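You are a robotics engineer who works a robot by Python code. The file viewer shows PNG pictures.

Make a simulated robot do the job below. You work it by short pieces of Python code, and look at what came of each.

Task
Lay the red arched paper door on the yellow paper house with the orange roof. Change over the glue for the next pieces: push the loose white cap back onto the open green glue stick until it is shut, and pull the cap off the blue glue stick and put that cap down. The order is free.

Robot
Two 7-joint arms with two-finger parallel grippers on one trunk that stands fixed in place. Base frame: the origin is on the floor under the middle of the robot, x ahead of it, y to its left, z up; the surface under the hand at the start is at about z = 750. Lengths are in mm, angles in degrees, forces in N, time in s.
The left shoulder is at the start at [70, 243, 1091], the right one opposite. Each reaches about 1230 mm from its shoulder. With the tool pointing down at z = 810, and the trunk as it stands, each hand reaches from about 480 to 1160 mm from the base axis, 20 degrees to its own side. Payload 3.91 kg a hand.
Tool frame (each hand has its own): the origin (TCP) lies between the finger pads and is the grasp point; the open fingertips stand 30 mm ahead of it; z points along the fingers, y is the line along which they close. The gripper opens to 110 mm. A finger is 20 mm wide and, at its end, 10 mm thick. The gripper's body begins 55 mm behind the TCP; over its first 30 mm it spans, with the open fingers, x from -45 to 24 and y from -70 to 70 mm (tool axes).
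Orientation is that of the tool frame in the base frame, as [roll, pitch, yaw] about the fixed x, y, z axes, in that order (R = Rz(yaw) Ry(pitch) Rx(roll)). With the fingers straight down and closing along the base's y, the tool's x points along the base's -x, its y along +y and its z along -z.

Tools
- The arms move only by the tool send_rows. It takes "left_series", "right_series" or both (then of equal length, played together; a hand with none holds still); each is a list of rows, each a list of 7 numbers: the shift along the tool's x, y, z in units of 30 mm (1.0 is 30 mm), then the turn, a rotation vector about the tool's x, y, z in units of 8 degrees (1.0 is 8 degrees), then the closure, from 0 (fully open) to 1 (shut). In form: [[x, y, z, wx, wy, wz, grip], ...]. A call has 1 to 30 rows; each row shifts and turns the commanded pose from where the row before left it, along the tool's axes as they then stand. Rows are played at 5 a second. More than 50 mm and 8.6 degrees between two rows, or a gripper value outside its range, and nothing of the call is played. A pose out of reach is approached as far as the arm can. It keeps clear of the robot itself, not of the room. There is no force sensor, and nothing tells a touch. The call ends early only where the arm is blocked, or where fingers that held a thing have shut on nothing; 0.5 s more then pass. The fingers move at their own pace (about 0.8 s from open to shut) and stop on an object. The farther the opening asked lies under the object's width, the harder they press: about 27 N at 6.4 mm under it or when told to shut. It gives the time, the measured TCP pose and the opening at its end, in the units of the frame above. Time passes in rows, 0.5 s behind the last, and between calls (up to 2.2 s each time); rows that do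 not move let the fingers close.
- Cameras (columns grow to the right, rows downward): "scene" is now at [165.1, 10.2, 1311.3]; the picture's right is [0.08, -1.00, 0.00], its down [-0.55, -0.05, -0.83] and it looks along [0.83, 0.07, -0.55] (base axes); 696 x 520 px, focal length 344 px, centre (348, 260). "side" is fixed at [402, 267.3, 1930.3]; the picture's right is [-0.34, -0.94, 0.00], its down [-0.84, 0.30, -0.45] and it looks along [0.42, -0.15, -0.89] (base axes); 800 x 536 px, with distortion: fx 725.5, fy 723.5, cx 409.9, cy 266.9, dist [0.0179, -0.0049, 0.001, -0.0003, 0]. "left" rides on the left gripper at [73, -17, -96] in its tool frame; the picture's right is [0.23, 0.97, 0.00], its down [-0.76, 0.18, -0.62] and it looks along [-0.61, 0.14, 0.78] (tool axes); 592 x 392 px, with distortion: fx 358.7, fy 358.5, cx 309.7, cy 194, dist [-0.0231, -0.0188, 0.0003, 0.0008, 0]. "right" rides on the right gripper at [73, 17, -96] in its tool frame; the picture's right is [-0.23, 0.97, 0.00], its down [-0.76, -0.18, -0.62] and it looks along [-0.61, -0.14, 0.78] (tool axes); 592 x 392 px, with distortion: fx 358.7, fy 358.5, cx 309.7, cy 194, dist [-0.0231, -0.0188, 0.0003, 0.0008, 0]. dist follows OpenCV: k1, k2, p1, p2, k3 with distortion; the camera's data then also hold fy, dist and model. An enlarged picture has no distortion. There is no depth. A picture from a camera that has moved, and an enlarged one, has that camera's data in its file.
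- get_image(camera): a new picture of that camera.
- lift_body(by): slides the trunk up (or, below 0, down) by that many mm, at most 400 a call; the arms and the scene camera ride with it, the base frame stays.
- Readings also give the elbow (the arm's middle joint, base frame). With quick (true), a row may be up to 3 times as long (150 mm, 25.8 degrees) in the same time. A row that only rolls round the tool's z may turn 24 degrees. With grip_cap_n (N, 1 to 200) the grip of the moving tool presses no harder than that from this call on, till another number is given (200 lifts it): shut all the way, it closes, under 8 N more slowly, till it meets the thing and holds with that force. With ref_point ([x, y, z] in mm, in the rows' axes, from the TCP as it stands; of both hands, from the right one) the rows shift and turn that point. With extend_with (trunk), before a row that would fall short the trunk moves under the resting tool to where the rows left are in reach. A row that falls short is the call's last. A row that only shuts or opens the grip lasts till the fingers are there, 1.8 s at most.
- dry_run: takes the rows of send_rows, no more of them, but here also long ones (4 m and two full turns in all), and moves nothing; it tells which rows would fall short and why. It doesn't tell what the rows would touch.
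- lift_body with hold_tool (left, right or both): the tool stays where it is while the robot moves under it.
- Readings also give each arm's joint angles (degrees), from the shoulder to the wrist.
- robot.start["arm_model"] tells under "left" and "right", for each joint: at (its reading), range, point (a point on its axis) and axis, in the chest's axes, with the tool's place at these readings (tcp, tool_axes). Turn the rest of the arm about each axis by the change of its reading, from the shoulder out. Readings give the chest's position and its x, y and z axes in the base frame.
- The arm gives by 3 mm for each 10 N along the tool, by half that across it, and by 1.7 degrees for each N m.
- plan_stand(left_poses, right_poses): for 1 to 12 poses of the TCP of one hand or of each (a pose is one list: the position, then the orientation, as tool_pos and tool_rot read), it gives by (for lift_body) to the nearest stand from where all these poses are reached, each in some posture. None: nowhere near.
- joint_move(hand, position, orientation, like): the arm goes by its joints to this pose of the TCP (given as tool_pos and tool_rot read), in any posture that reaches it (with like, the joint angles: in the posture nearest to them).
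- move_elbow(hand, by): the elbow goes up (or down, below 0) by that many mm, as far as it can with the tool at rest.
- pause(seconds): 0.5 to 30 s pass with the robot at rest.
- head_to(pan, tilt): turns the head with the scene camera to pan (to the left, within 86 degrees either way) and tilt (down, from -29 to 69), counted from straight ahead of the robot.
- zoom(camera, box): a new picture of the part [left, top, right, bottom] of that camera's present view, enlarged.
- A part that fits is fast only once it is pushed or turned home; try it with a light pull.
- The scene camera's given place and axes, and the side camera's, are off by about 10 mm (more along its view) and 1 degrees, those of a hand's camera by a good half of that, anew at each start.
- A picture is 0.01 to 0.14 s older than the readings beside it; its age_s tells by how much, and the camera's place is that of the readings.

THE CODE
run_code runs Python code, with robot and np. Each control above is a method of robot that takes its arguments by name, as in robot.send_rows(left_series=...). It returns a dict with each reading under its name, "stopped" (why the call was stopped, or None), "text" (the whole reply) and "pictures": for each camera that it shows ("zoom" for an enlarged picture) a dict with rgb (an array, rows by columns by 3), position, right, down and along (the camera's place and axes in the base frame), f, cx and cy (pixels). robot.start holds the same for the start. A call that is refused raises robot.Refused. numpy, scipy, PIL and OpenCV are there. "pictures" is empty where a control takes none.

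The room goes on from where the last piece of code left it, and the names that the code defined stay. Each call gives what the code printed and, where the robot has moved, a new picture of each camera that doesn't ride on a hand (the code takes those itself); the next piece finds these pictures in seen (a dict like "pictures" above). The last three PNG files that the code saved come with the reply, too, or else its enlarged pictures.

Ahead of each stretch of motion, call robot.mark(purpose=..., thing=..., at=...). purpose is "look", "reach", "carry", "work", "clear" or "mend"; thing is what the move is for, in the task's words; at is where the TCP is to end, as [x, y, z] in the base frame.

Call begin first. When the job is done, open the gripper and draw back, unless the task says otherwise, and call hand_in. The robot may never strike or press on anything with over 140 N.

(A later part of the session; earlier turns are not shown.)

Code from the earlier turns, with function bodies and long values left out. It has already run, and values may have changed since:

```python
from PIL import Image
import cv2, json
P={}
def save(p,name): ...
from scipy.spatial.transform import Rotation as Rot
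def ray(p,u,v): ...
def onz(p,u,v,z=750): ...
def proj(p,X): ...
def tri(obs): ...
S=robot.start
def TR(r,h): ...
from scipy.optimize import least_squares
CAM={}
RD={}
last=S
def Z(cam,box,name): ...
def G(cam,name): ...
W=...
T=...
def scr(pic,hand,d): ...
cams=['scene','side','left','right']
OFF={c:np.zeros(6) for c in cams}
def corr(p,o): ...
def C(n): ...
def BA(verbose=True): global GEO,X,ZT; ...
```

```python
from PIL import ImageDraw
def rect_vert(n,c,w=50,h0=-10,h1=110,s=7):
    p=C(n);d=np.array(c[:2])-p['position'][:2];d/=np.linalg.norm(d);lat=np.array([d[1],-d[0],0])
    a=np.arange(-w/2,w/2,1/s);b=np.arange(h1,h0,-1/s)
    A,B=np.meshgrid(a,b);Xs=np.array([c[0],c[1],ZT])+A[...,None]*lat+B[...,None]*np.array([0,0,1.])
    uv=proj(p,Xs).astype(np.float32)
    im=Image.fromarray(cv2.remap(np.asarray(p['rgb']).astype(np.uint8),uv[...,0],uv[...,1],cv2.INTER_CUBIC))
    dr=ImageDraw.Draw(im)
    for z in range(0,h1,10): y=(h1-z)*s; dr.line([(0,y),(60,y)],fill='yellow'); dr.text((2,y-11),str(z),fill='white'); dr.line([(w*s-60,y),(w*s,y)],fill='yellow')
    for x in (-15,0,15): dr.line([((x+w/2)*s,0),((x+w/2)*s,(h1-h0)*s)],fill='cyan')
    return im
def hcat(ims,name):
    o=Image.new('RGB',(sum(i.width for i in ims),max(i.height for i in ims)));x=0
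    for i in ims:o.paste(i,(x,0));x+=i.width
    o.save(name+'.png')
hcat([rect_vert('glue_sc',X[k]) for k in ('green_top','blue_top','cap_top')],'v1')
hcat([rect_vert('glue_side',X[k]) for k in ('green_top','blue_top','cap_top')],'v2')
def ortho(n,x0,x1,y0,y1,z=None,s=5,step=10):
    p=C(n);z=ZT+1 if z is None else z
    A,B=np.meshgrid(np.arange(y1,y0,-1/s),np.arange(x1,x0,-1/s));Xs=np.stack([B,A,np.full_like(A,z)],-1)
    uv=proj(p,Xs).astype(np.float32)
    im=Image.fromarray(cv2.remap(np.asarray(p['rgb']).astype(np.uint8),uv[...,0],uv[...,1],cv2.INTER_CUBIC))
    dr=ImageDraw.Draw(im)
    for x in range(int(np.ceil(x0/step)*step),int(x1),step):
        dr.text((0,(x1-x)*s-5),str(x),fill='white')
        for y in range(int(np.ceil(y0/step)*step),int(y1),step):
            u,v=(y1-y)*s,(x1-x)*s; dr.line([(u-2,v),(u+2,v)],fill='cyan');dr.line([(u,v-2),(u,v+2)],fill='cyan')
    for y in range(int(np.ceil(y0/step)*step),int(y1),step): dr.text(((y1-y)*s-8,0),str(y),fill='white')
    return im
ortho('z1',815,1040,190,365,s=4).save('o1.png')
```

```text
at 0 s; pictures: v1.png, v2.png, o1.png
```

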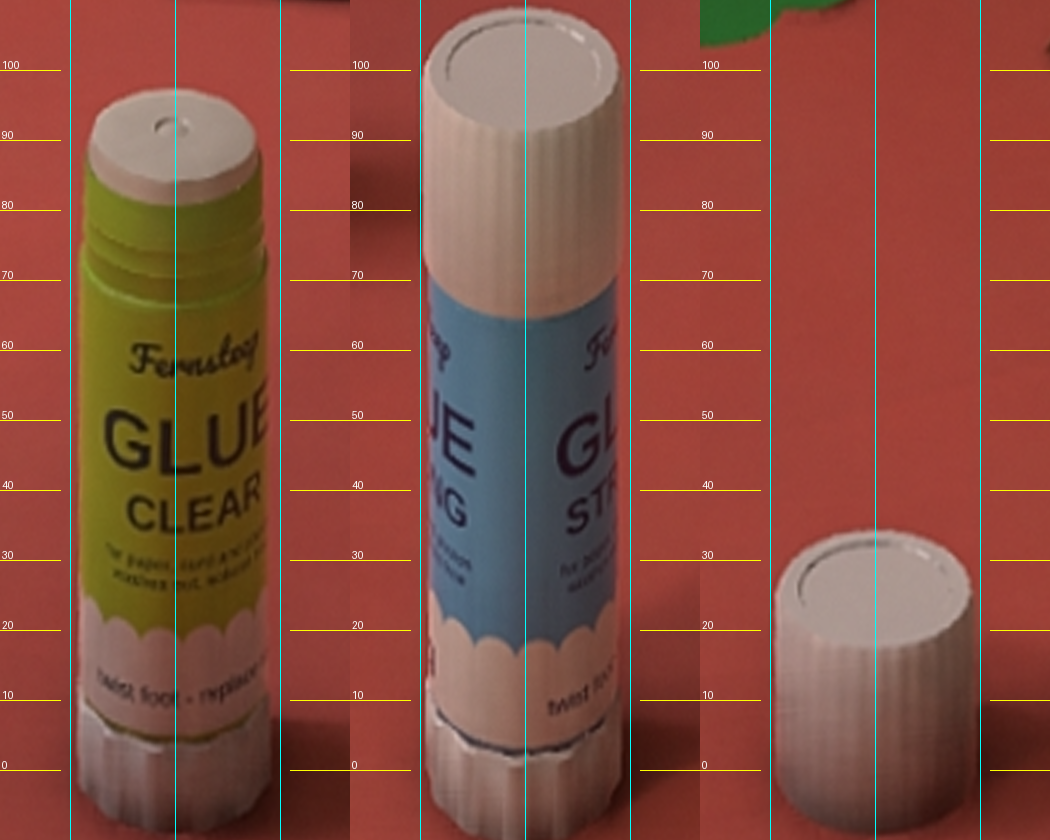

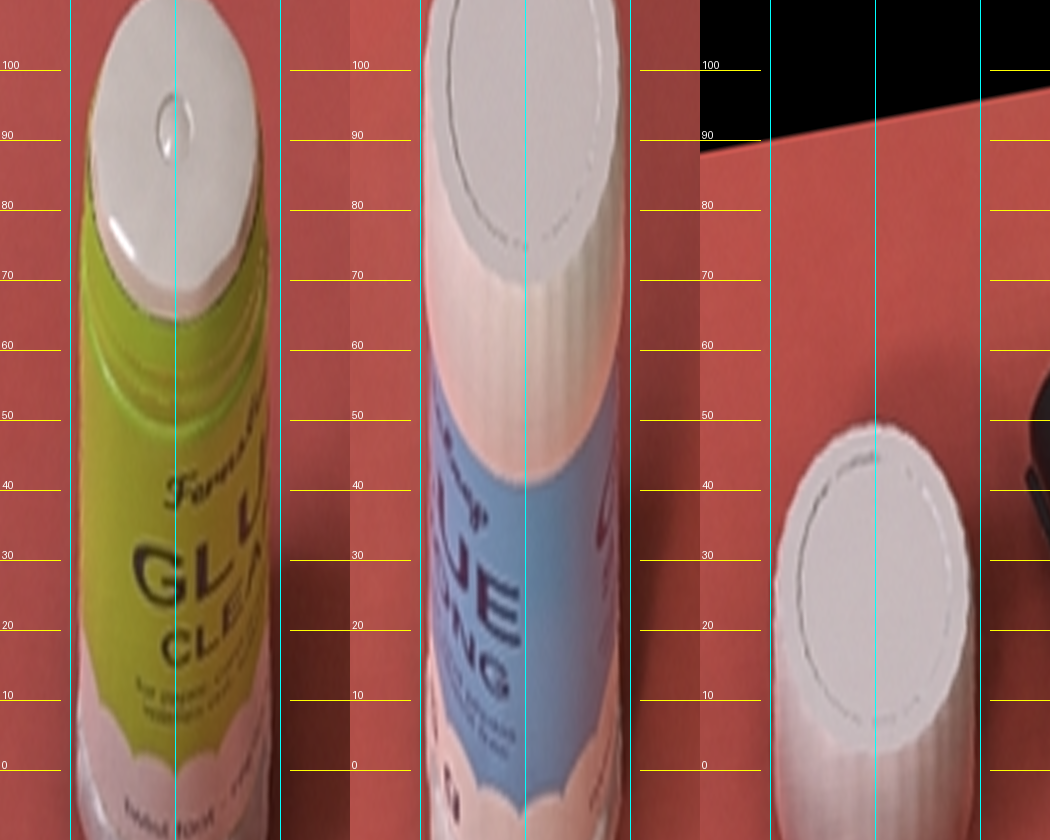

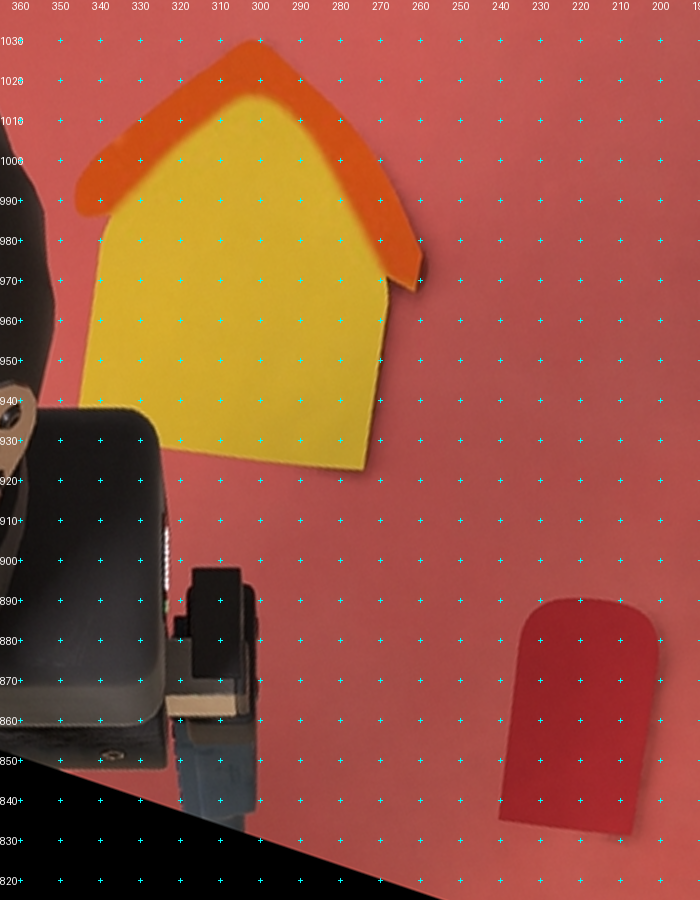

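```python
from scipy.spatial.transform import Slerp
RDN=np.diag([-1.,1,-1])
def Rz(a): return Rot.from_euler('z',a,degrees=True).as_matrix()
def Ry(a): return Rot.from_euler('y',a,degrees=True).as_matrix()
def Rtool(yaw,down=90): return Rz(yaw)@Ry(-(90-down))@RDN   # fingers head to azimuth yaw, 'down' degrees below level, camera on top
CMD={h:[*TR(S,h),110.] for h in ('left','right')}
def ease(t): return 0.5-0.5*np.cos(np.pi*np.clip(t,0,1))
def bez(ps,s):
    ps=[np.array(p,float) for p in ps]
    while len(ps)>1: ps=[a+(b-a)*s for a,b in zip(ps,ps[1:])]
    return ps[0]
def seg(start,p,R=None,w=None,n=5,via=(),rspan=(0,1),wspan=(0,1),lin=False):
    p0,R0,w0=start;R=R0 if R is None else R;w=w0 if w is None else w
    sl=Slerp([0,1],Rot.from_matrix([R0,R]));out=[]
    ss=np.linspace(0,1,200);pp=np.array([bez([p0,*via,p],s) for s in ss]);L=np.r_[0,np.cumsum(np.linalg.norm(np.diff(pp,axis=0),axis=1))]
    e=(lambda t:float(np.clip(t,0,1))) if lin else (lambda t:float(0.75*ease(t)+0.25*np.clip(t,0,1)))
    for i in range(1,n+1):
        t=i/n;s=np.interp(e(t)*L[-1],L,ss) if L[-1]>1e-9 else 1
        out.append([bez([p0,*via,p],s),sl(e((t-rspan[0])/(rspan[1]-rspan[0]))).as_matrix(),w0+(w-w0)*float(np.clip((t-wspan[0])/(wspan[1]-wspan[0]),0,1))])
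    return out
def rows(start,poses):
    p,R,_=start;out=[]
    for q,Q,w in poses:
        out.append([*(R.T@(q-p)/30),*(np.degrees(Rot.from_matrix(R.T@Q).as_rotvec())/8),float(np.clip(1-w/110,0,1))]);p,R=q,Q
    return [[float(a) for a in r] for r in out]
def mk(left,right):
    n=max(len(left or []),len(right or []));kw={};ps={}
    for h,s in (('left',left),('right',right)):
        if s: s=list(s)+[s[-1]]*(n-len(s)); kw[h+'_series']=rows(CMD[h],s); ps[h]=s[-1]
    return kw,ps
def dry(left=None,right=None):
    kw,_=mk(left,right); print(robot.dry_run(**kw)['text'])
def show(r):
    print('t',r['time'],'stopped',r['stopped'],'chest',r.get('chest position'))
    for h in ('left','right'):
        t,R=TR(r,h)
        print(h,t,'err',t-CMD[h][0],'roterr',np.degrees(Rot.from_matrix(R@CMD[h][1].T).as_rotvec()),'w',r[h+'_width'],'q',r[h+'_joint angles'],'elb',r[h+'_elbow'])
def go(left=None,right=None,**k):
    global last
    kw,ps=mk(left,right); r=robot.send_rows(**kw,**k); last=r
    for h in ps: CMD[h]=[np.array(ps[h][0]),ps[h][1],ps[h][2]]
    show(r); return r
print('pen ends',onz(C('siC'),297,213,ZT+8),onz(C('siC'),447,472,ZT+6))
DOOR=np.array([861.2,220.2]);DYAW=-7.2
CAP=X['cap_top'][:2].copy();GREEN=X['green_top'][:2].copy();BLUE=X['blue_top'][:2].copy()
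RYAW=60
Lp=seg(CMD['left'],[*DOOR,ZT+30+35],Rtool(DYAW),50,n=11,via=[[*DOOR,ZT+160]],rspan=(0,.9),wspan=(0,.8))
Rp=seg(CMD['right'],[*CAP,ZT+30+50],Rtool(RYAW),48,n=11,via=[[*CAP,ZT+160]],wspan=(0,.8))
kw,_=mk(Lp,Rp)
for k,v in kw.items(): v=np.array(v);print(k,np.linalg.norm(v[:,:3],axis=1)*30,np.linalg.norm(v[:,3:6],axis=1)*8)
dry(Lp,Rp)
# later poses
for th in (-50,-70,-90):
    Rl=Rtool(th,15);pl=np.array([*BLUE,ZT+45])-Rl[:,2]*12
    L2=Lp+seg(Lp[-1],pl-Rl[:,2]*70,Rl,n=14);L2+=seg(L2[-1],pl,n=3)
    print(th);dry(L2)
R2=Rp+seg(Rp[-1],[*GREEN,ZT+150],n=5);R2+=seg(R2[-1],[*BLUE,ZT+160],Rtool(90),n=5);dry(None,R2)
```

```text
pen ends [1014.47  -52.51  754.28] [883.15 -68.04 752.28]
left_series [10.76 19.03 26.28 31.92 35.49 36.71 35.48 31.88 26.24 19.   10.75] [0.32 0.58 0.8  0.96 1.04 1.04 0.95 0.78 0.56 0.28 0.  ]
right_series [ 9.83 17.39 24.02 29.18 32.45 33.56 32.43 29.13 23.95 17.34  9.82] [2.28 4.02 5.56 6.75 7.51 7.77 7.51 6.75 5.56 4.02 2.28]
every row is in reach
-50
every row is in reach
-70
every row is in reach
-90
every row is in reach
every row is in reach
at 0 s; pictures: scene, side
```

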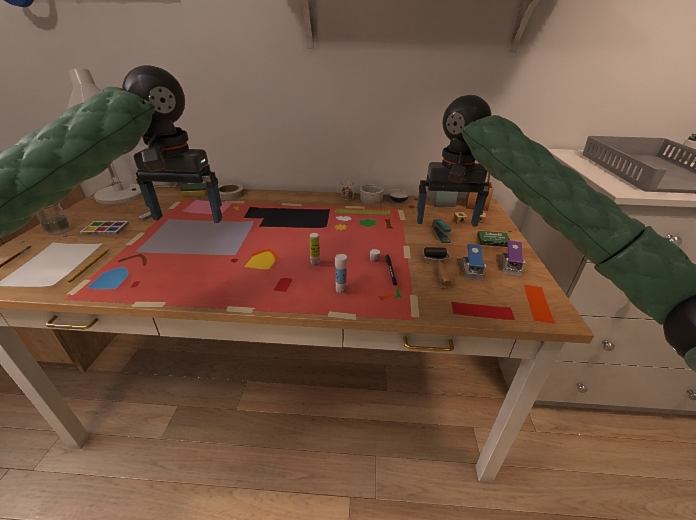

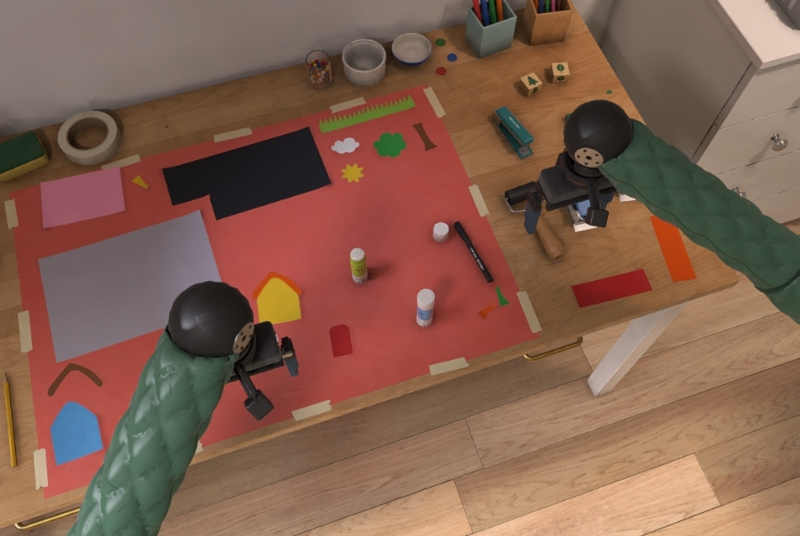

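```python
robot.mark(purpose='reach',thing='red arched paper door',at=[float(DOOR[0]),float(DOOR[1]),float(ZT+30)])
Lp=seg(CMD['left'],[*DOOR,ZT+30+20],Rtool(DYAW),48,n=11,via=[[*DOOR,ZT+150]],rspan=(0,.9),wspan=(0,.8))
r=go(Lp)
G('left','l1');Z('left',[190,10,430,210],'l1a');Z('scene',[230,235,330,310],'sc1')
print(P['sc1']['position'])
```

```text
t 3.4 stopped None chest [12.5, 0.7, 1090.5]
left [858.9 218.6 798.9] err [-2.3  -1.6   2.62] roterr [-0.1   0.01 -0.1 ] w 47.9 q [73.2, 40.4, -75.1, 90.6, 76.9, -93.5, 40.9] elb [491.7, 565.9, 973.6]
right [ 870.8 -167.1  969.3] err [-0.5 -0.1  0. ] roterr [0.  0.1 0. ] w 110.0 q [71.8, 30.1, -53.1, 88.8, 71.3, -115.8, 49.1] elb [538.1, -485.9, 961.7]
[ 166.1    8.9 1310.9]
at 3 s; pictures: scene, side, l1.png, l1a.png, sc1.png
```

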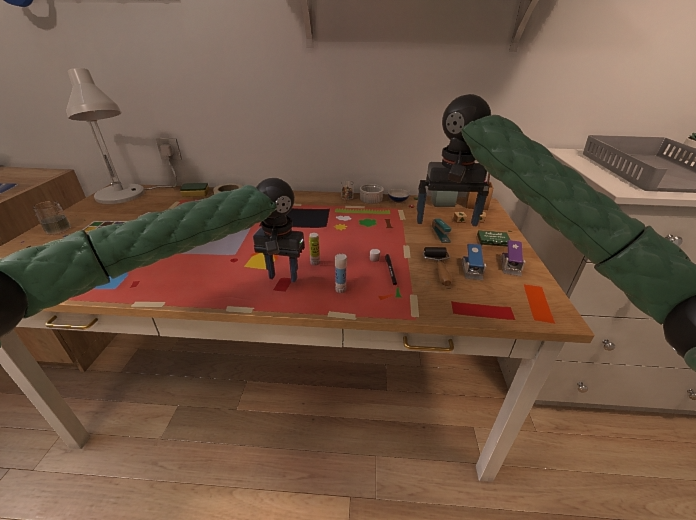

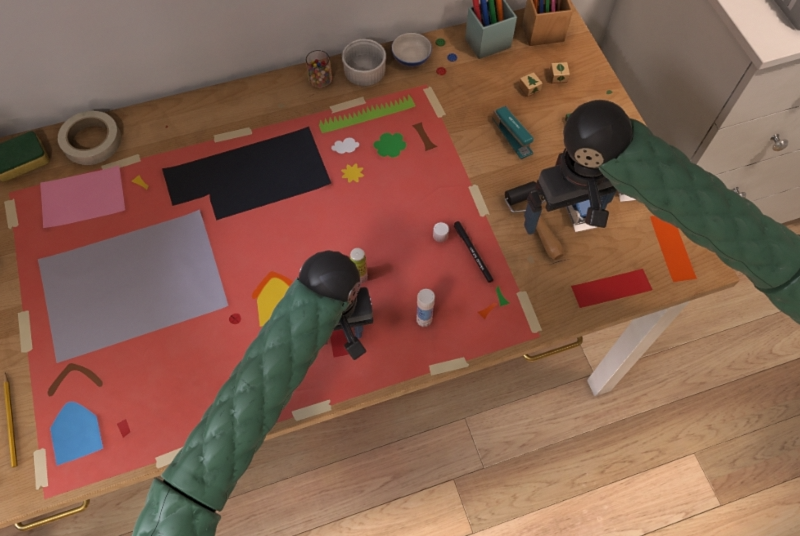

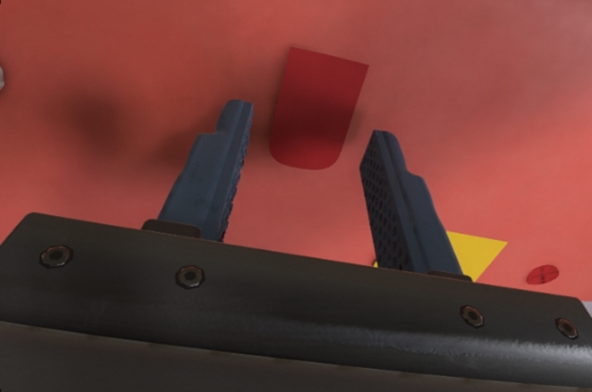

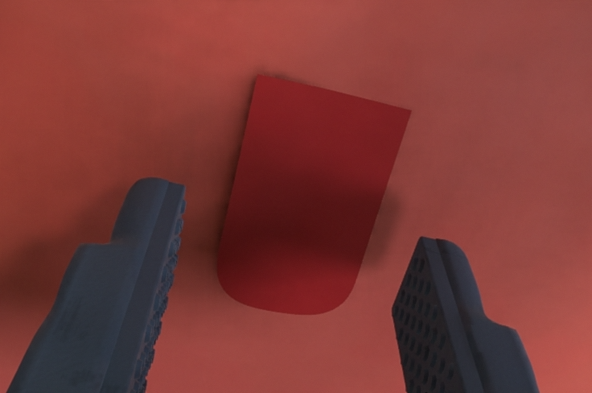

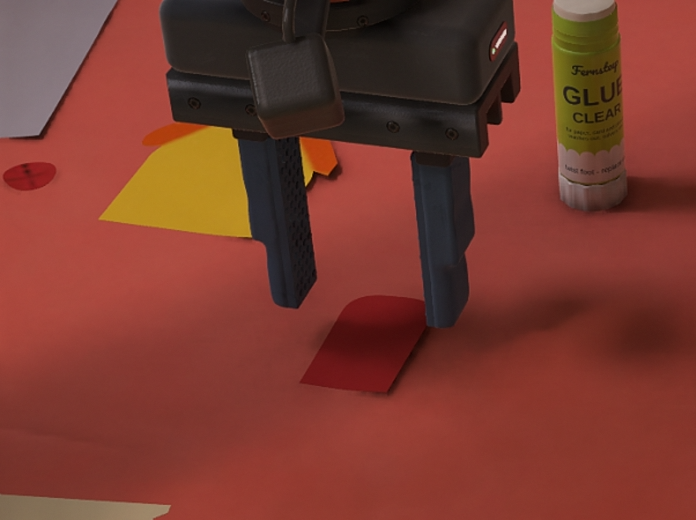

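```python
rr=robot.get_image(camera='left');print(rr['text'],rr.keys())
# camera mount from start data
MOUNT={}
for h,sy in (('left',-1),('right',1)):
    p=S['pictures'][h];t,R=TR(S,h);A=np.array([p['right'],p['down'],p['along']]).T
    MOUNT[h]=(R.T@(p['position']-t),R.T@A);print(h,MOUNT[h][0],MOUNT[h][1].T.round(4).tolist())
def tcp_from(p,h):
    A=np.array([p['right'],p['down'],p['along']]).T;R=Rot.from_matrix(A@MOUNT[h][1].T).as_matrix();return p['position']-R@MOUNT[h][0],R
for n in ('l0','l1','l1a'):
    t,R=tcp_from(P[n],'left');print(n,t,Rot.from_matrix(R).as_euler('xyz',degrees=True))
print(tcp_from(rr['pictures']['left'],'left')[0],last['left_tool_rot'])
print(onz(C('l1a'),411,111,747),onz(C('l1a'),257,73,747.8))
W['door_bl'][1].append(('l1a',411.5,111));W['door_br'][1].append(('l1a',257,73));W['house_bl'][1].append(('l1',508,241.5))
W['door_bl'][1].append(('sc1',299,383));W['door_br'][1].append(('sc1',386,393));W['house_bl'][1].append(('sc1',98,219))
T+=[('l1a','left','pad',1,-1,185,185),('l1a','left','pad',1,1,420,237),('l1a','left','pad',-1,1,391,311)]
scr('sc1','left',{2:(194,103),1:(251,110),-1:(393,127),-2:(452,134)})
BA(False)
```

```text
taken dict_keys(['stopped', 'text', 'taken', 'pictures'])
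left [ 72.39 -15.31 -95.9 ] [[0.2235, 0.9747, 0.0011], [-0.7614, 0.1753, -0.6241], [-0.6085, 0.1387, 0.7813]]
right [ 71.43  16.43 -95.65] [[-0.2291, 0.9734, -0.0001], [-0.7623, -0.1795, -0.6218], [-0.6053, -0.1423, 0.7832]]
l0 [ 748.3  362.7 1014.9] [ 179.9   -0.1 -179.9]
l1 [858.   216.44 799.57] [-179.97   -0.26  172.9 ]
l1a [858.   216.44 799.57] [-179.97   -0.26  172.9 ]
[858.   216.44 799.57] [-179.9, 0.0, 172.7]
[833.59 238.9  747.  ] [828.95 205.15 747.8 ]
scene [-3.92 12.46  9.97  0.03  1.12 -0.26] [1.05 1.22 0.61 0.08 0.07 0.03]
side [-0.48 -3.74 -0.59 -0.42  0.36 -1.07] [1.58 1.85 1.04 0.09 0.08 0.05]
left [-0.83  2.33 -2.45 -0.13 -0.02 -0.13] [0.23 0.39 0.53 0.08 0.07 0.06]
right [-3.75  2.41  5.04  0.54  0.   -0.08] [0.25 0.43 0.52 0.12 0.09 0.1 ]
zt 747.0358573390845 0.7281091878891052 geo [  9.66  29.9   22.33  25.09  45.76 -62.59] cost 72.07360033435808 309
blueh_bl [801.03 704.58 748.95] [0.77 0.97 1.01]
blueh_br [804.68 632.53 748.78] [0.75 0.86 1.03]
door_bl [833.81 239.8  747.41] [0.45 0.32 0.9 ]
door_br [829.22 206.61 748.76] [0.48 0.34 0.9 ]
house_br [920.61 273.72 748.7 ] [0.72 0.43 1.06]
house_bl [929.65 345.64 747.21] [0.99 0.63 1.04]
grey_br [985.86 388.53 748.14] [1.56 0.82 1.35]
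or_fl [ 912.67 -406.72  748.96] [0.82 0.81 1.06]
or_fr [ 905.47 -450.77  748.67] [0.96 0.99 1.06]
or_nr [ 767.67 -425.95  748.62] [0.83 0.83 1.13]
red_fr [ 817.76 -342.68  748.22] [0.6  0.63 0.96]
red_fl [ 827.38 -203.13  748.53] [0.79 0.56 1.11]
punch_nl [ 927.83 -258.92  746.93] [0.84 0.62 1.17]
green_top [966.68 151.83 837.93] [0.93 0.43 1.11]
blue_top [851.08  69.21 846.48] [0.78 0.37 1.03]
cap_top [1000.6   -15.86  773.18] [1.05 0.48 1.24]
  out ('door_br', 'l1a', array([3.44, 1.94]))
  out ('scr(2, np.int64(-1))', 'l0', array([-2.17, -1.24]))
  out ('pad(1, -1)', 'l1a', array([7.87, 2.18]))
  out ('pad(1, 1)', 'l1a', array([3.47, 0.49]))
  out ('pad(-1, 1)', 'l1a', array([3.49, 0.63]))
at 3 s; pictures: none, as the robot has not moved
```

```python
a=cv2.cvtColor(np.asarray(S['pictures']['scene']['rgb']).astype(np.uint8),cv2.COLOR_RGB2GRAY).astype(np.float32)
b=cv2.cvtColor(np.asarray(seen['scene']['rgb']).astype(np.uint8),cv2.COLOR_RGB2GRAY).astype(np.float32)
print(cv2.phaseCorrelate(a[230:350,350:600],b[230:350,350:600]))
def scene_shift():
    q=robot.zoom(camera='scene',box=[445,255,565,345])['pictures']['zoom']
    g=lambda p:cv2.cvtColor(np.asarray(p['rgb']).astype(np.uint8),cv2.COLOR_RGB2GRAY).astype(np.float32)
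    return cv2.phaseCorrelate(g(P['scB']),g(q),cv2.createHanningWindow((696,520),cv2.CV_32F))
print(scene_shift())
print({k:v for k,v in seen['scene'].items() if k!='rgb'})
t,R=TR(last,'left');p=P['l1'];print(R.T@(p['position']-t),(R.T@np.array([p['right'],p['down'],p['along']]).T).T.round(4).tolist())
NOM={}
for h,sy in (('left',-1),('right',1)):
    A=np.array([[-sy*0.227,0.974,0],[-0.7617,-sy*0.1775,-0.623],[-0.607,-sy*0.1414,0.782]]).T
    NOM[h]=(np.array([73,17*sy,-96.]),Rot.from_matrix(A).as_matrix())
PO={}
def key(n,h): return (RD[n]['time'],h)
def toolpose(n,h,po=None):
    po=PO if po is None else po
    t,R=TR(RD[n],h);o=po.get(key(n,h),np.zeros(6))
    return t+o[:3],Rot.from_rotvec(np.radians(o[3:])).as_matrix()@R
def camera(n,off=None,po=None,tool=None):
    off=OFF if off is None else off;c=CAM[n];q=dict(P[n])
    if c in NOM:
        t,R=toolpose(n,c,po) if tool is None else tool
        q['position']=t+R@NOM[c][0];q['right'],q['down'],q['along']=(R@NOM[c][1]).T
    elif c=='scene':
        for k in ('position','right','down','along'): q[k]=S['pictures']['scene'][k]
    return corr(q,off[c])
C=camera
def CT(n): return camera(n,tool=(np.zeros(3),np.eye(3)))
def BA(verbose=False,only=None):
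    global X,ZT,GEO,PO
    names=list(W)
    keys=sorted({key(n,CAM[n]) for k in W for n,_,_ in W[k][1] if CAM[n] in NOM}|{key(t[0],t[1]) for t in T})
    N0=32+6*len(keys)
    x0=np.concatenate([np.concatenate([OFF[c] for c in cams]),[747,10,30,22.5,25,45.7,-62.4,0.5],np.zeros(6*len(keys))]+[tri([(C(n),u,v) for n,u,v in W[k][1]])[0] for k in names])
    lab=[]
    def res(x,keep=False):
        r=[];o={c:x[6*i:6*i+6] for i,c in enumerate(cams)}
        po={k:x[32+6*i:38+6*i] for i,k in enumerate(keys)}
        zt,pw,pz,sx,y1,y2,sz,py=x[24:32];cc={};tp={}
        def g(n):
            if n not in cc: cc[n]=camera(n,o,po)
            return cc[n]
        for c in cams: r+=list(o[c]/(np.array([7,7,12,.7,.7,.7])*(1 if c in('scene','side') else .55)))
        for k in keys: r+=list(po[k]/np.array([.8,.8,.8,.12,.12,.12]))
        r+=[(zt-750)/5,(pw-10)/.7,(pz-30)/.3,(sx-24)/3,py/1]
        for i,k in enumerate(names):
            Xk=x[N0+3*i:N0+3+3*i];kind,obs=W[k]
            if kind=='flat': r.append((Xk[2]-zt)/.3)
            if kind=='near': r.append((Xk[2]-zt-1.5)/1.5)
            for n,u,v in obs:
                e=proj(g(n),Xk)-[u,v];s=np.hypot(1.0,0.15*P[n]['f']/np.linalg.norm(Xk-P[n]['position']));r+=list(e/s)
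                if keep: lab.append((k,n,e/s))
        for n,h,kind,a,b,u,v in T:
            if (n,h) not in tp: tp[n,h]=toolpose(n,h,po)
            t,R=tp[n,h]
            loc=[a*pw,b*(RD[n][h+'_width']/2+py),pz] if kind=='pad' else [sx,b*(y1 if a==1 else y2),sz]
            Xk=t+R@np.array(loc);e=proj(g(n),Xk)-[u,v]
            s=np.hypot(1.0,0.2*P[n]['f']/np.linalg.norm(Xk-P[n]['position']));r+=list(e/s)
            if keep: lab.append((kind+str((a,b)),n,e/s))
        return np.array(r)
    sol=least_squares(res,x0,loss='soft_l1',f_scale=2,max_nfev=25)
    x=sol.x;res(x,True);sd=np.sqrt(np.diag(np.linalg.inv(sol.jac.T@sol.jac)))
    for i,c in enumerate(cams): OFF[c]=x[6*i:6*i+6]; print(c,OFF[c],sd[6*i:6*i+6])
    PO={k:x[32+6*i:38+6*i] for i,k in enumerate(keys)}
    for k in PO: print(k,PO[k])
    ZT=x[24];GEO=x[25:32];print('zt',ZT,sd[24],'geo',GEO,'cost',sol.cost,len(sol.fun))
    X={k:x[N0+3*i:N0+3+3*i] for i,k in enumerate(names)}
    for i,k in enumerate(names):
        if W[k][0]=='free' or k[:4] in('door','hous'): print(k,X[k],sd[N0+3*i:N0+3+3*i])
    for l in lab:
        if np.abs(l[2]).max()>2: print('  out',l)
BA()
print(toolpose('l1','left')[0],CMD['left'][0])
ortho('l1a',820,900,185,255,s=8).save('o2.png')
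```

```text
((0.08279946477985334, -0.19660469755115173), 0.9763570524851481)
((0.02264637621908605, -1.6696782778199122), 0.7949678488523382)
{'position': array([ 166.1,    8.9, 1310.9]), 'right': array([ 0.08, -1.  , -0.  ]), 'down': array([-0.55, -0.04, -0.83]), 'along': array([ 0.83,  0.07, -0.56]), 'f': 343.9, 'cx': 348.0, 'cy': 260.0, 'age_s': 0.112}
[ 72.53 -17.93 -96.87] [[0.2269, 0.974, -0.0011], [-0.7635, 0.1772, -0.6209], [-0.6046, 0.1417, 0.7839]]
scene [-1.84 13.21  8.9   0.17  0.95 -0.29] [1.33 1.67 1.54 0.11 0.09 0.05]
side [ 3.12 -1.75 -2.55 -0.31  0.19 -1.11] [1.72 2.34 2.16 0.12 0.08 0.08]
left [ 0.06  2.51 -4.08 -0.42  0.03 -0.13] [0.26 0.45 0.85 0.15 0.1  0.09]
right [-4.41  3.27  4.1   0.43  0.07  0.01] [0.26 0.45 0.82 0.16 0.1  0.09]
(0.0, 'left') [-0.42 -0.23  0.23 -0.03  0.01 -0.06]
(0.0, 'right') [ 0.14  0.29  0.05  0.03  0.03 -0.02]
(3.4, 'left') [ 0.3  -0.03 -0.14 -0.04 -0.03  0.02]
zt 749.1032627808027 1.085780166283248 geo [  9.78  30.    23.54  25.23  45.97 -64.18   0.98] cost 34.619949925778975 328
door_bl [833.05 240.51 749.94] [0.8  0.58 1.18]
door_br [828.64 207.36 750.97] [0.79 0.55 1.17]
house_br [919.75 274.2  750.98] [0.99 0.65 1.31]
house_bl [928.44 346.34 749.97] [1.28 0.87 1.32]
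green_top [965.81 152.29 840.17] [1.1  0.64 1.28]
blue_top [850.32  69.44 848.41] [0.94 0.58 1.2 ]
cap_top [1000.09  -15.13  775.44] [1.25 0.74 1.42]
[859.2  218.57 798.76] [861.2  220.2  796.28]
at 3 s; pictures: o2.png
```

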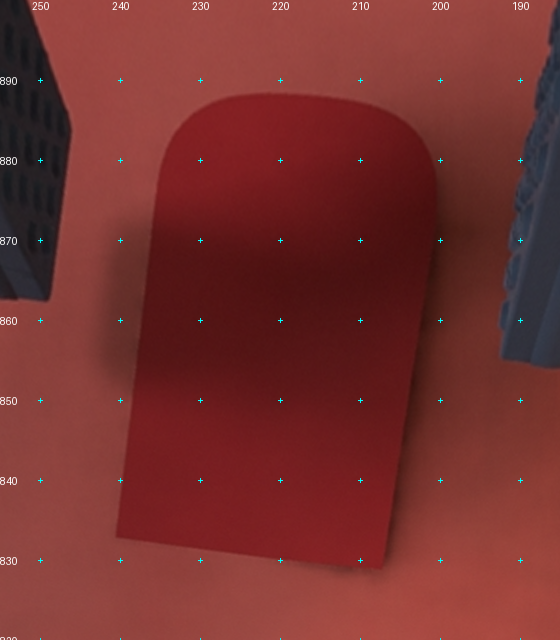

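```python
def rel(h,d,**k): return seg(CMD[h],CMD[h][0]+np.array(d,float),**k)
r=go(rel('left',[-0.2,1.3,-16.5],w=44,n=3))
Z('left',[190,40,430,220],'l2a');Z('scene',[255,255,315,300],'sc2')
print(P['l2a']['position']-TR(r,'left')[1]@NOM['left'][0])
```

```text
t 4.3 stopped None chest [12.6, 0.8, 1090.5]
left [861.4 220.7 782.1] err [ 0.4  -0.8   2.32] roterr [-0.19  0.12 -0.1 ] w 44.9 q [72.2, 40.3, -75.3, 90.1, 76.2, -92.5, 40.4] elb [484.1, 562.3, 967.3]
right [ 870.9 -167.2  969.1] err [-0.4 -0.2 -0.2] roterr [0.  0.1 0. ] w 110.0 q [71.8, 30.1, -53.1, 88.8, 71.3, -115.8, 49.1] elb [538.1, -485.9, 961.7]
[860.46 220.88 781.91]
at 4 s; pictures: scene, side, l2a.png, sc2.png
```

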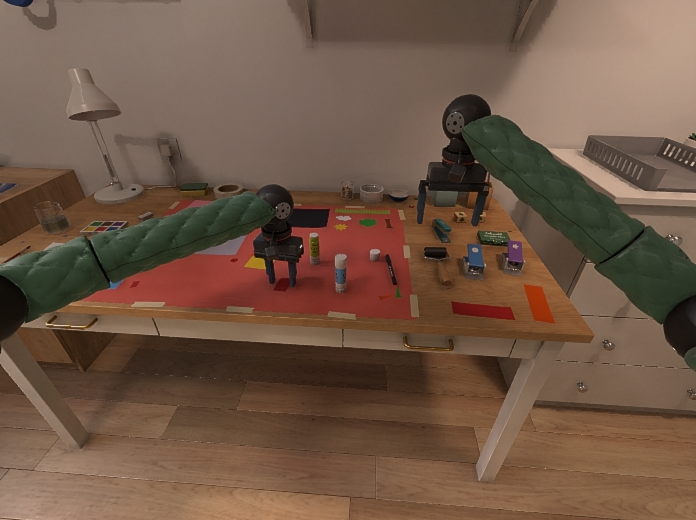

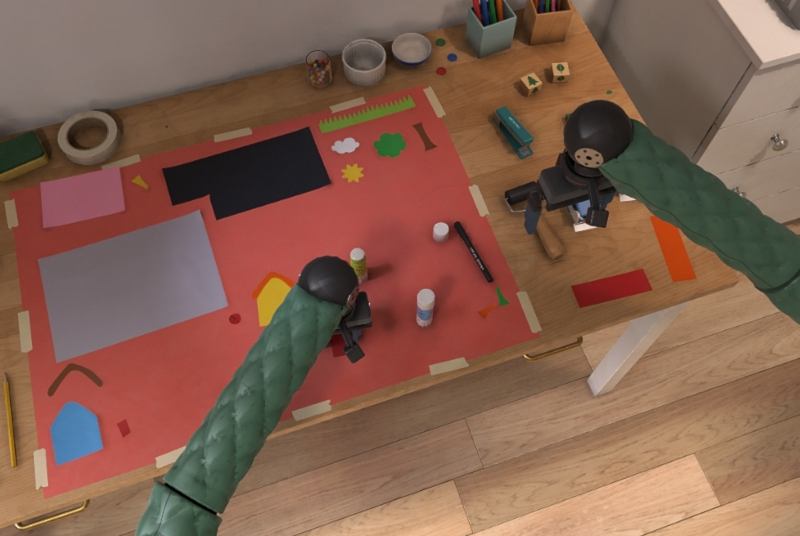

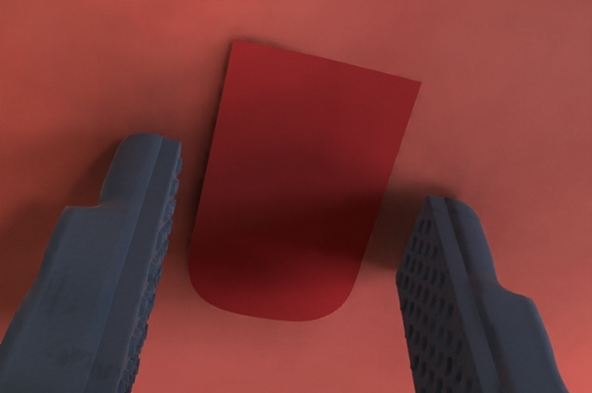

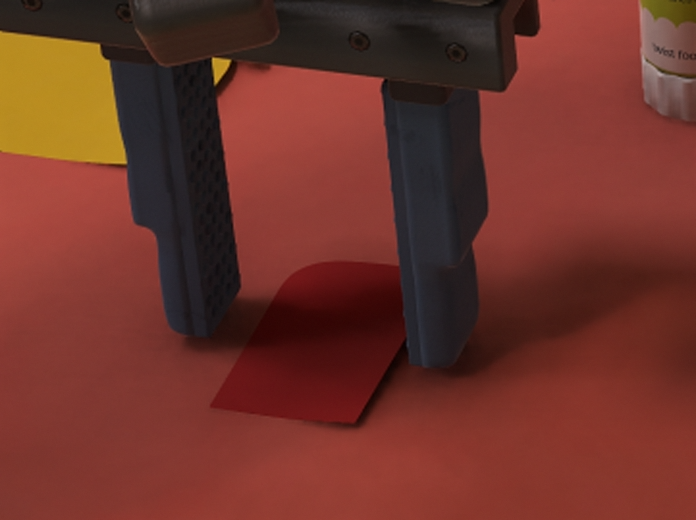

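```python
W['door_bl'][1].append(('l2a',421,82));W['door_br'][1].append(('l2a',233,40))
W['door_bl'][1].append(('sc2',209,407));W['door_br'][1].append(('sc2',355,424))
T+=[('l2a','left','pad',1,-1,181,140),('l2a','left','pad',1,1,427,195),('l2a','left','pad',-1,1,395,276),('sc2','left','pad',1,1,208,338),('sc2','left','pad',-1,1,241,289),('sc2','left','pad',1,-1,409,365)]
BA()
t,R=toolpose('l2a','left');print(t,CMD['left'][0],'gap',t[2]-30-ZT)
for k in ('door_bl','door_br'): print(k,R.T@(X[k]-t))
```

```text
scene [-1.76 13.84  9.15  0.21  0.97 -0.27] [1.31 1.6  1.42 0.11 0.09 0.05]
side [ 3.33 -1.38 -2.7  -0.28  0.18 -1.08] [1.7  2.29 2.02 0.11 0.08 0.08]
left [ 0.03  2.42 -3.78 -0.46  0.04 -0.12] [0.25 0.42 0.55 0.14 0.1  0.08]
right [-4.35  3.19  4.38  0.41  0.06  0.02] [0.25 0.42 0.53 0.15 0.1  0.1 ]
(0.0, 'left') [-0.11 -0.29  0.09 -0.04  0.01 -0.08]
(0.0, 'right') [ 0.33 -0.09 -0.02  0.04  0.01 -0.03]
(3.4, 'left') [ 0.72 -0.13 -0.3  -0.02 -0.03  0.02]
(4.3, 'left') [-0.99  0.56  0.41 -0.    0.02  0.01]
zt 748.5314731277274 0.7369307872940424 geo [  9.73  30.    23.38  25.24  45.99 -63.91   0.89] cost 40.29655760078991 354
door_bl [833.68 240.54 749.4 ] [0.63 0.49 0.79]
door_br [829.42 207.34 750.33] [0.62 0.46 0.77]
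house_br [920.58 274.08 750.45] [0.84 0.58 1.03]
house_bl [929.2  346.25 749.56] [1.17 0.79 1.05]
green_top [966.54 152.06 839.75] [0.98 0.58 1.04]
blue_top [850.93  69.18 847.93] [0.85 0.54 0.96]
cap_top [1000.81  -15.49  775.  ] [1.13 0.68 1.16]
[860.41 221.26 782.51] [861.   221.5  779.78] gap 3.9769158186678624
door_bl [28.89 15.85 33.11]
door_br [ 28.9  -17.62  32.3 ]
at 4 s; pictures: none, as the robot has not moved
```

```python
r=go(rel('left',[-0.4,-0.8,-4.3],n=2))
Z('left',[190,40,430,220],'l3a');Z('scene',[255,255,315,300],'sc3')
print(P['l3a']['position']-TR(r,'left')[1]@NOM['left'][0])
```

```text
t 4.9 stopped None chest [12.4, 0.6, 1090.6]
left [860.  220.5 780.2] err [-0.6  -0.2   4.72] roterr [-0.11 -0.09 -0.1 ] w 44.9 q [72.0, 40.3, -75.3, 90.2, 76.0, -92.3, 40.5] elb [484.5, 564.6, 967.6]
right [ 870.8 -167.3  969.3] err [-0.5 -0.3  0. ] roterr [0.  0.1 0. ] w 110.0 q [71.8, 30.1, -53.1, 88.8, 71.3, -115.8, 49.1] elb [538.5, -488.0, 963.2]
[859.81 220.7  780.7 ]
at 5 s; pictures: scene, side, l3a.png, sc3.png
```

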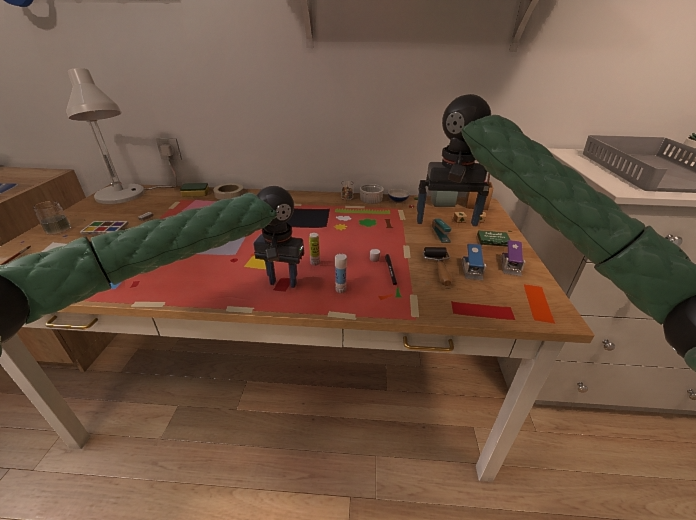

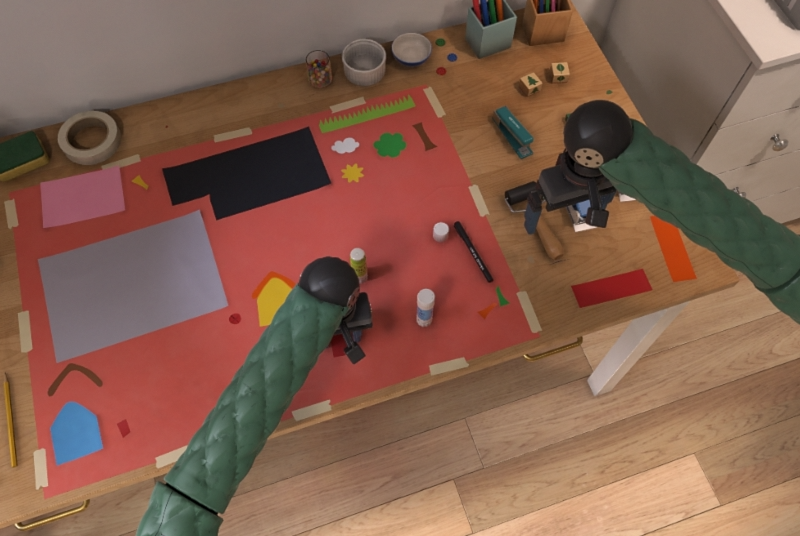

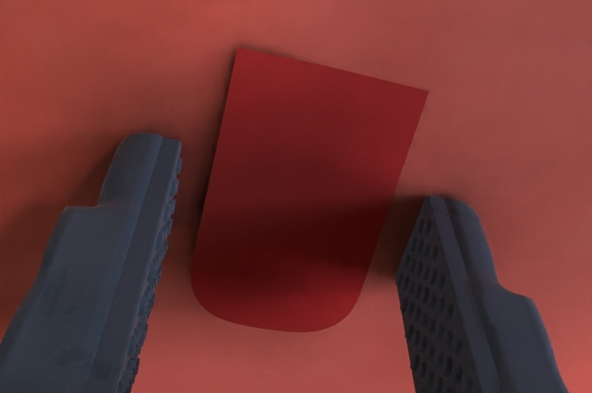

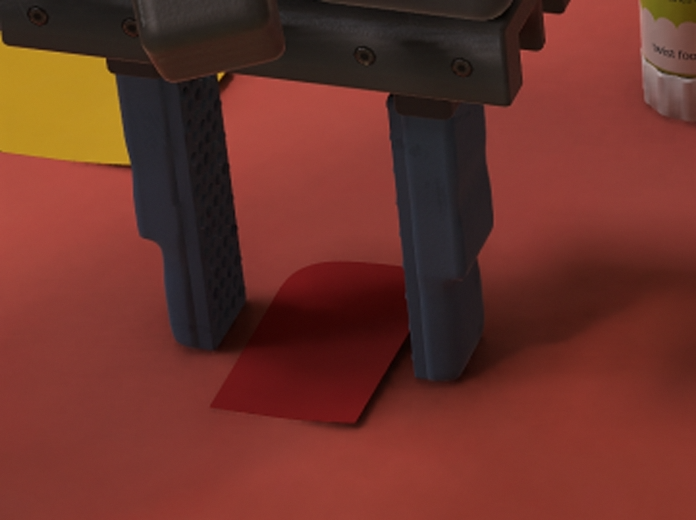

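```python
W['door_bl'][1].append(('l3a',429,91));W['door_br'][1].append(('l3a',237,45))
T+=[('sc3','left','pad',1,1,213,351),('sc3','left','pad',-1,1,246,302),('sc3','left','pad',1,-1,414,378)]
scr('sc3','left',{2:(37,17),-1:(365,56),-2:(461,67)});scr('sc2','left',{-1:(359,41),-2:(455,52)})
BA()
for n in ('l2a','l3a'):
    t,R=toolpose(n,'left');print(t,'gap',t[2]-30-ZT)
    for k in ('door_bl','door_br'): print(k,R.T@(X[k]-t))
```

```text
scene [-2.03 14.05  9.29  0.24  0.98 -0.25] [1.26 1.57 1.39 0.11 0.08 0.05]
side [ 3.16 -1.58 -2.34 -0.29  0.19 -1.06] [1.61 2.24 1.98 0.11 0.08 0.08]
left [ 0.02  2.6  -4.06 -0.42  0.04 -0.12] [0.24 0.4  0.46 0.14 0.1  0.08]
right [-4.33  3.38  4.1   0.46  0.05  0.02] [0.24 0.4  0.45 0.15 0.1  0.1 ]
(0.0, 'left') [-0.03 -0.33  0.06 -0.03 -0.04 -0.1 ]
(0.0, 'right') [ 0.14  0.06 -0.09  0.04 -0.02 -0.03]
(3.4, 'left') [ 0.71 -0.11 -0.21 -0.01 -0.04  0.01]
(4.3, 'left') [-1.13  0.54  1.02 -0.02  0.06 -0.  ]
(4.9, 'left') [ 0.19 -0.12 -0.47 -0.05  0.07  0.08]
zt 749.1157681554838 0.6476028057758186 geo [  9.73  30.    23.37  25.27  45.99 -64.21   0.96] cost 45.4910797663879 380
door_bl [833.53 240.56 750.01] [0.53 0.43 0.7 ]
door_br [829.15 207.33 750.98] [0.52 0.41 0.68]
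house_br [920.31 273.99 751.1 ] [0.77 0.52 0.97]
house_bl [928.95 346.07 750.22] [1.11 0.73 0.98]
green_top [966.19 152.03 840.33] [0.93 0.54 0.98]
blue_top [850.69  69.26 848.39] [0.8  0.5  0.91]
cap_top [1000.32  -15.38  775.66] [1.07 0.65 1.1 ]
  out ('tapeR_nr', 'r0a', array([0.3 , 2.04]))
[860.27 221.24 783.12] gap 4.0035169064764204
door_bl [28.89 15.9  33.13]
door_br [ 29.01 -17.62  32.29]
[860.19 220.38 779.73] gap 0.612776147335353
door_bl [29.01 16.76 29.66]
door_br [ 29.18 -16.76  28.78]
at 5 s; pictures: none, as the robot has not moved
```

```python
s=rel('left',[0,0,-0.4],w=29,n=3);s+=[s[-1]]*2
r=go(s,grip_cap_n=7)
Z('left',[190,40,430,220],'l4a');Z('scene',[255,255,315,300],'sc4')
print(P['l4a']['position']-TR(r,'left')[1]@NOM['left'][0]);print(r['text'])
```

```text
t 6.9 stopped None chest [12.0, 0.6, 1090.5]
left [859.7 220.4 780.2] err [-0.9  -0.3   5.12] roterr [-0.01 -0.1  -0.1 ] w 27.7 q [72.0, 40.3, -75.3, 90.2, 75.9, -92.4, 40.5] elb [484.5, 564.6, 967.6]
right [ 870.8 -167.3  969.2] err [-0.5 -0.3 -0.1] roterr [0.  0.1 0. ] w 110.0 q [71.8, 30.1, -53.1, 88.7, 71.3, -115.8, 49.1] elb [535.9, -487.1, 962.5]
[859.43 220.67 780.63]
time: 6.9
left_tool_pos: [859.7, 220.4, 780.2]
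left_tool_rot: [-180.0, 0.1, 172.7]
left_width: 27.7
left_joint angles: [72.0, 40.3, -75.3, 90.2, 75.9, -92.4, 40.5]
left_elbow: [484.5, 564.6, 967.6]
right_tool_pos: [870.8, -167.3, 969.2]
right_tool_rot: [-179.9, 0.0, 180.0]
right_width: 110.0
right_joint angles: [71.8, 30.1, -53.1, 88.7, 71.3, -115.8, 49.1]
right_elbow: [535.9, -487.1, 962.5]
left joints allow a turn about the tool's z of: [210.0, -130.0]
trunk travel left (down, up): [-536.0, 404.0]
chest position: [12.0, 0.6, 1090.5]
chest axes: [[0.9999, 0.0, -0.0108], [0.0, 1.0, -0.0005], [0.0108, 0.0005, 0.9999]]
head pan, tilt: [4.6, 33.1]
at 7 s; pictures: scene, side, l4a.png, sc4.png
```

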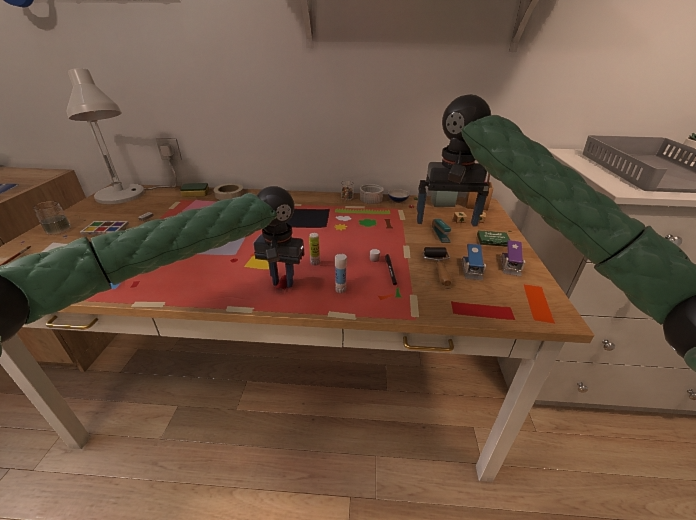

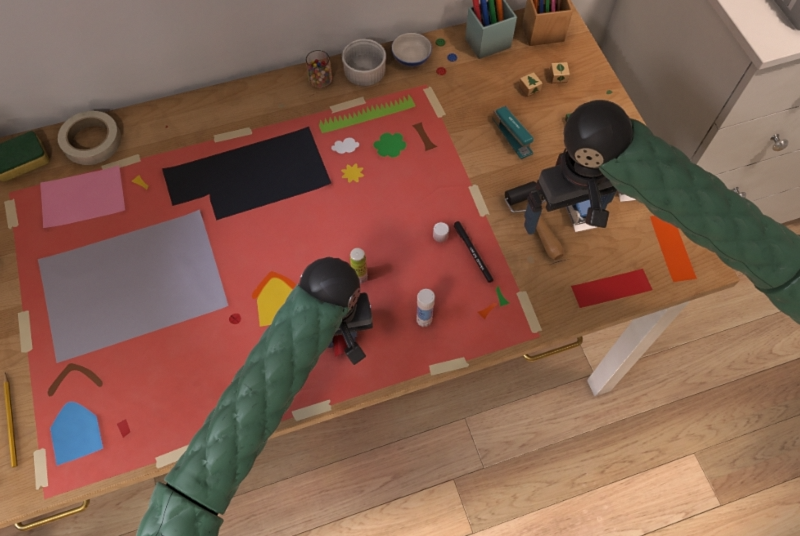

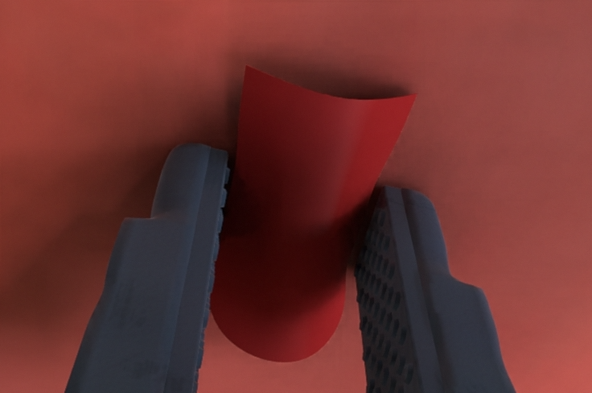

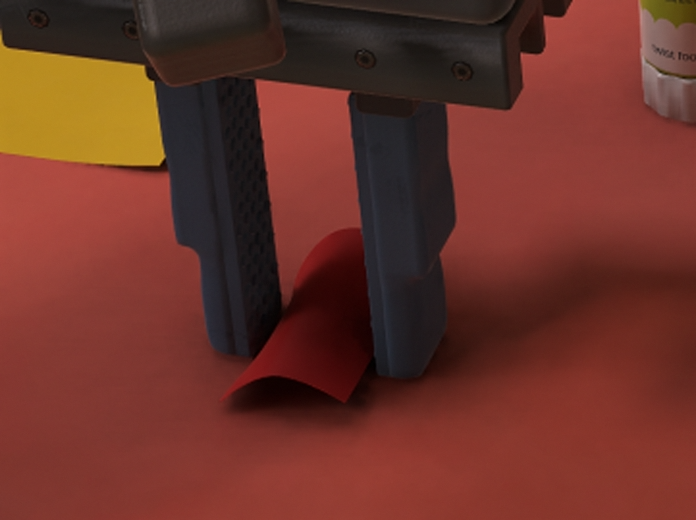

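```python
Z('left',[320,105,410,185],'l4b');Z('left',[240,85,330,185],'l4c')
c=CT('l4a')
for nm,a,b in (('bl',(416,95),(222,400)),('br',(246,66),(346,404))):
    Xk,e=tri([(camera('l4a',tool=toolpose('l3a','left')),*a),(C('sc4'),*b)]);t,R=toolpose('l3a','left');print(nm,Xk,e,R.T@(Xk-t))
```

```text
bl [834.01 238.07 751.55] [0.2, 0.2] [28.21 14.34 28.12]
br [830.76 209.28 755.03] [0.1, 0.1] [ 27.82 -14.64  24.72]
at 7 s; pictures: l4b.png, l4c.png
```

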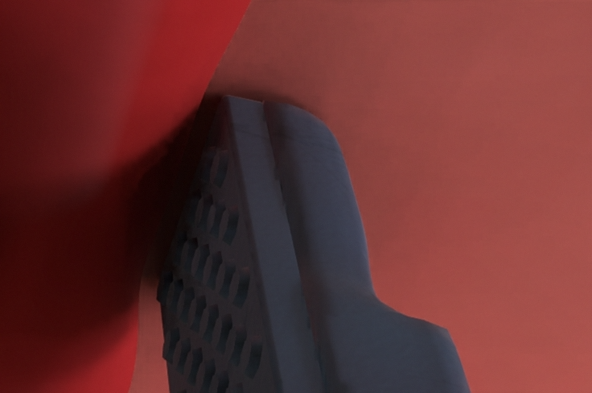

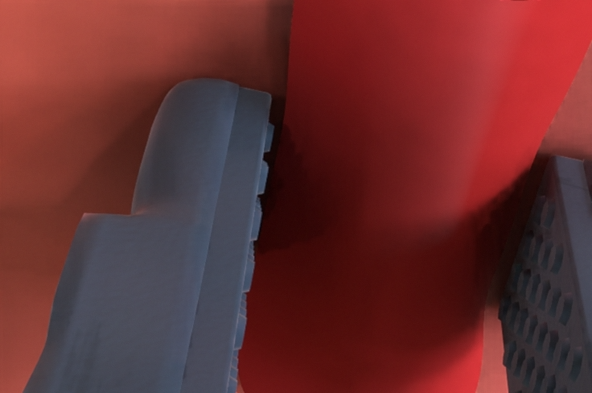

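```python
robot.mark(purpose='carry',thing='red arched paper door',at=[955.2,306.3,781.5])
p0=CMD['left'][0].copy();ZC_L=p0[2]+1.3
d=np.array([95.1,85.9,0])
s=seg(CMD['left'],p0+d+[0,0,8.5],Rtool(-6.9),n=10,via=[p0+[0,0,36],p0+d+[0,0,36]])
r=go(s)
G('left','l5');Z('left',[120,10,500,290],'l5a');Z('scene',[232,235,292,280],'sc5')
```

```text
t 9.4 stopped None chest [13.0, 0.9, 1090.3]
left [954.5 305.1 786.4] err [-1.2  -1.5   2.82] roterr [-0.1   0.01 -0.4 ] w 27.5 q [74.6, 37.9, -74.6, 72.8, 76.5, -91.3, 25.7] elb [506.1, 546.7, 980.6]
right [ 870.9 -167.   969.3] err [-0.4  0.   0. ] roterr [-0.1  0.1 -0. ] w 110.0 q [71.8, 30.1, -53.1, 88.9, 71.3, -115.8, 49.2] elb [535.9, -487.1, 962.5]
at 9 s; pictures: scene, side, l5.png, l5a.png, sc5.png
```

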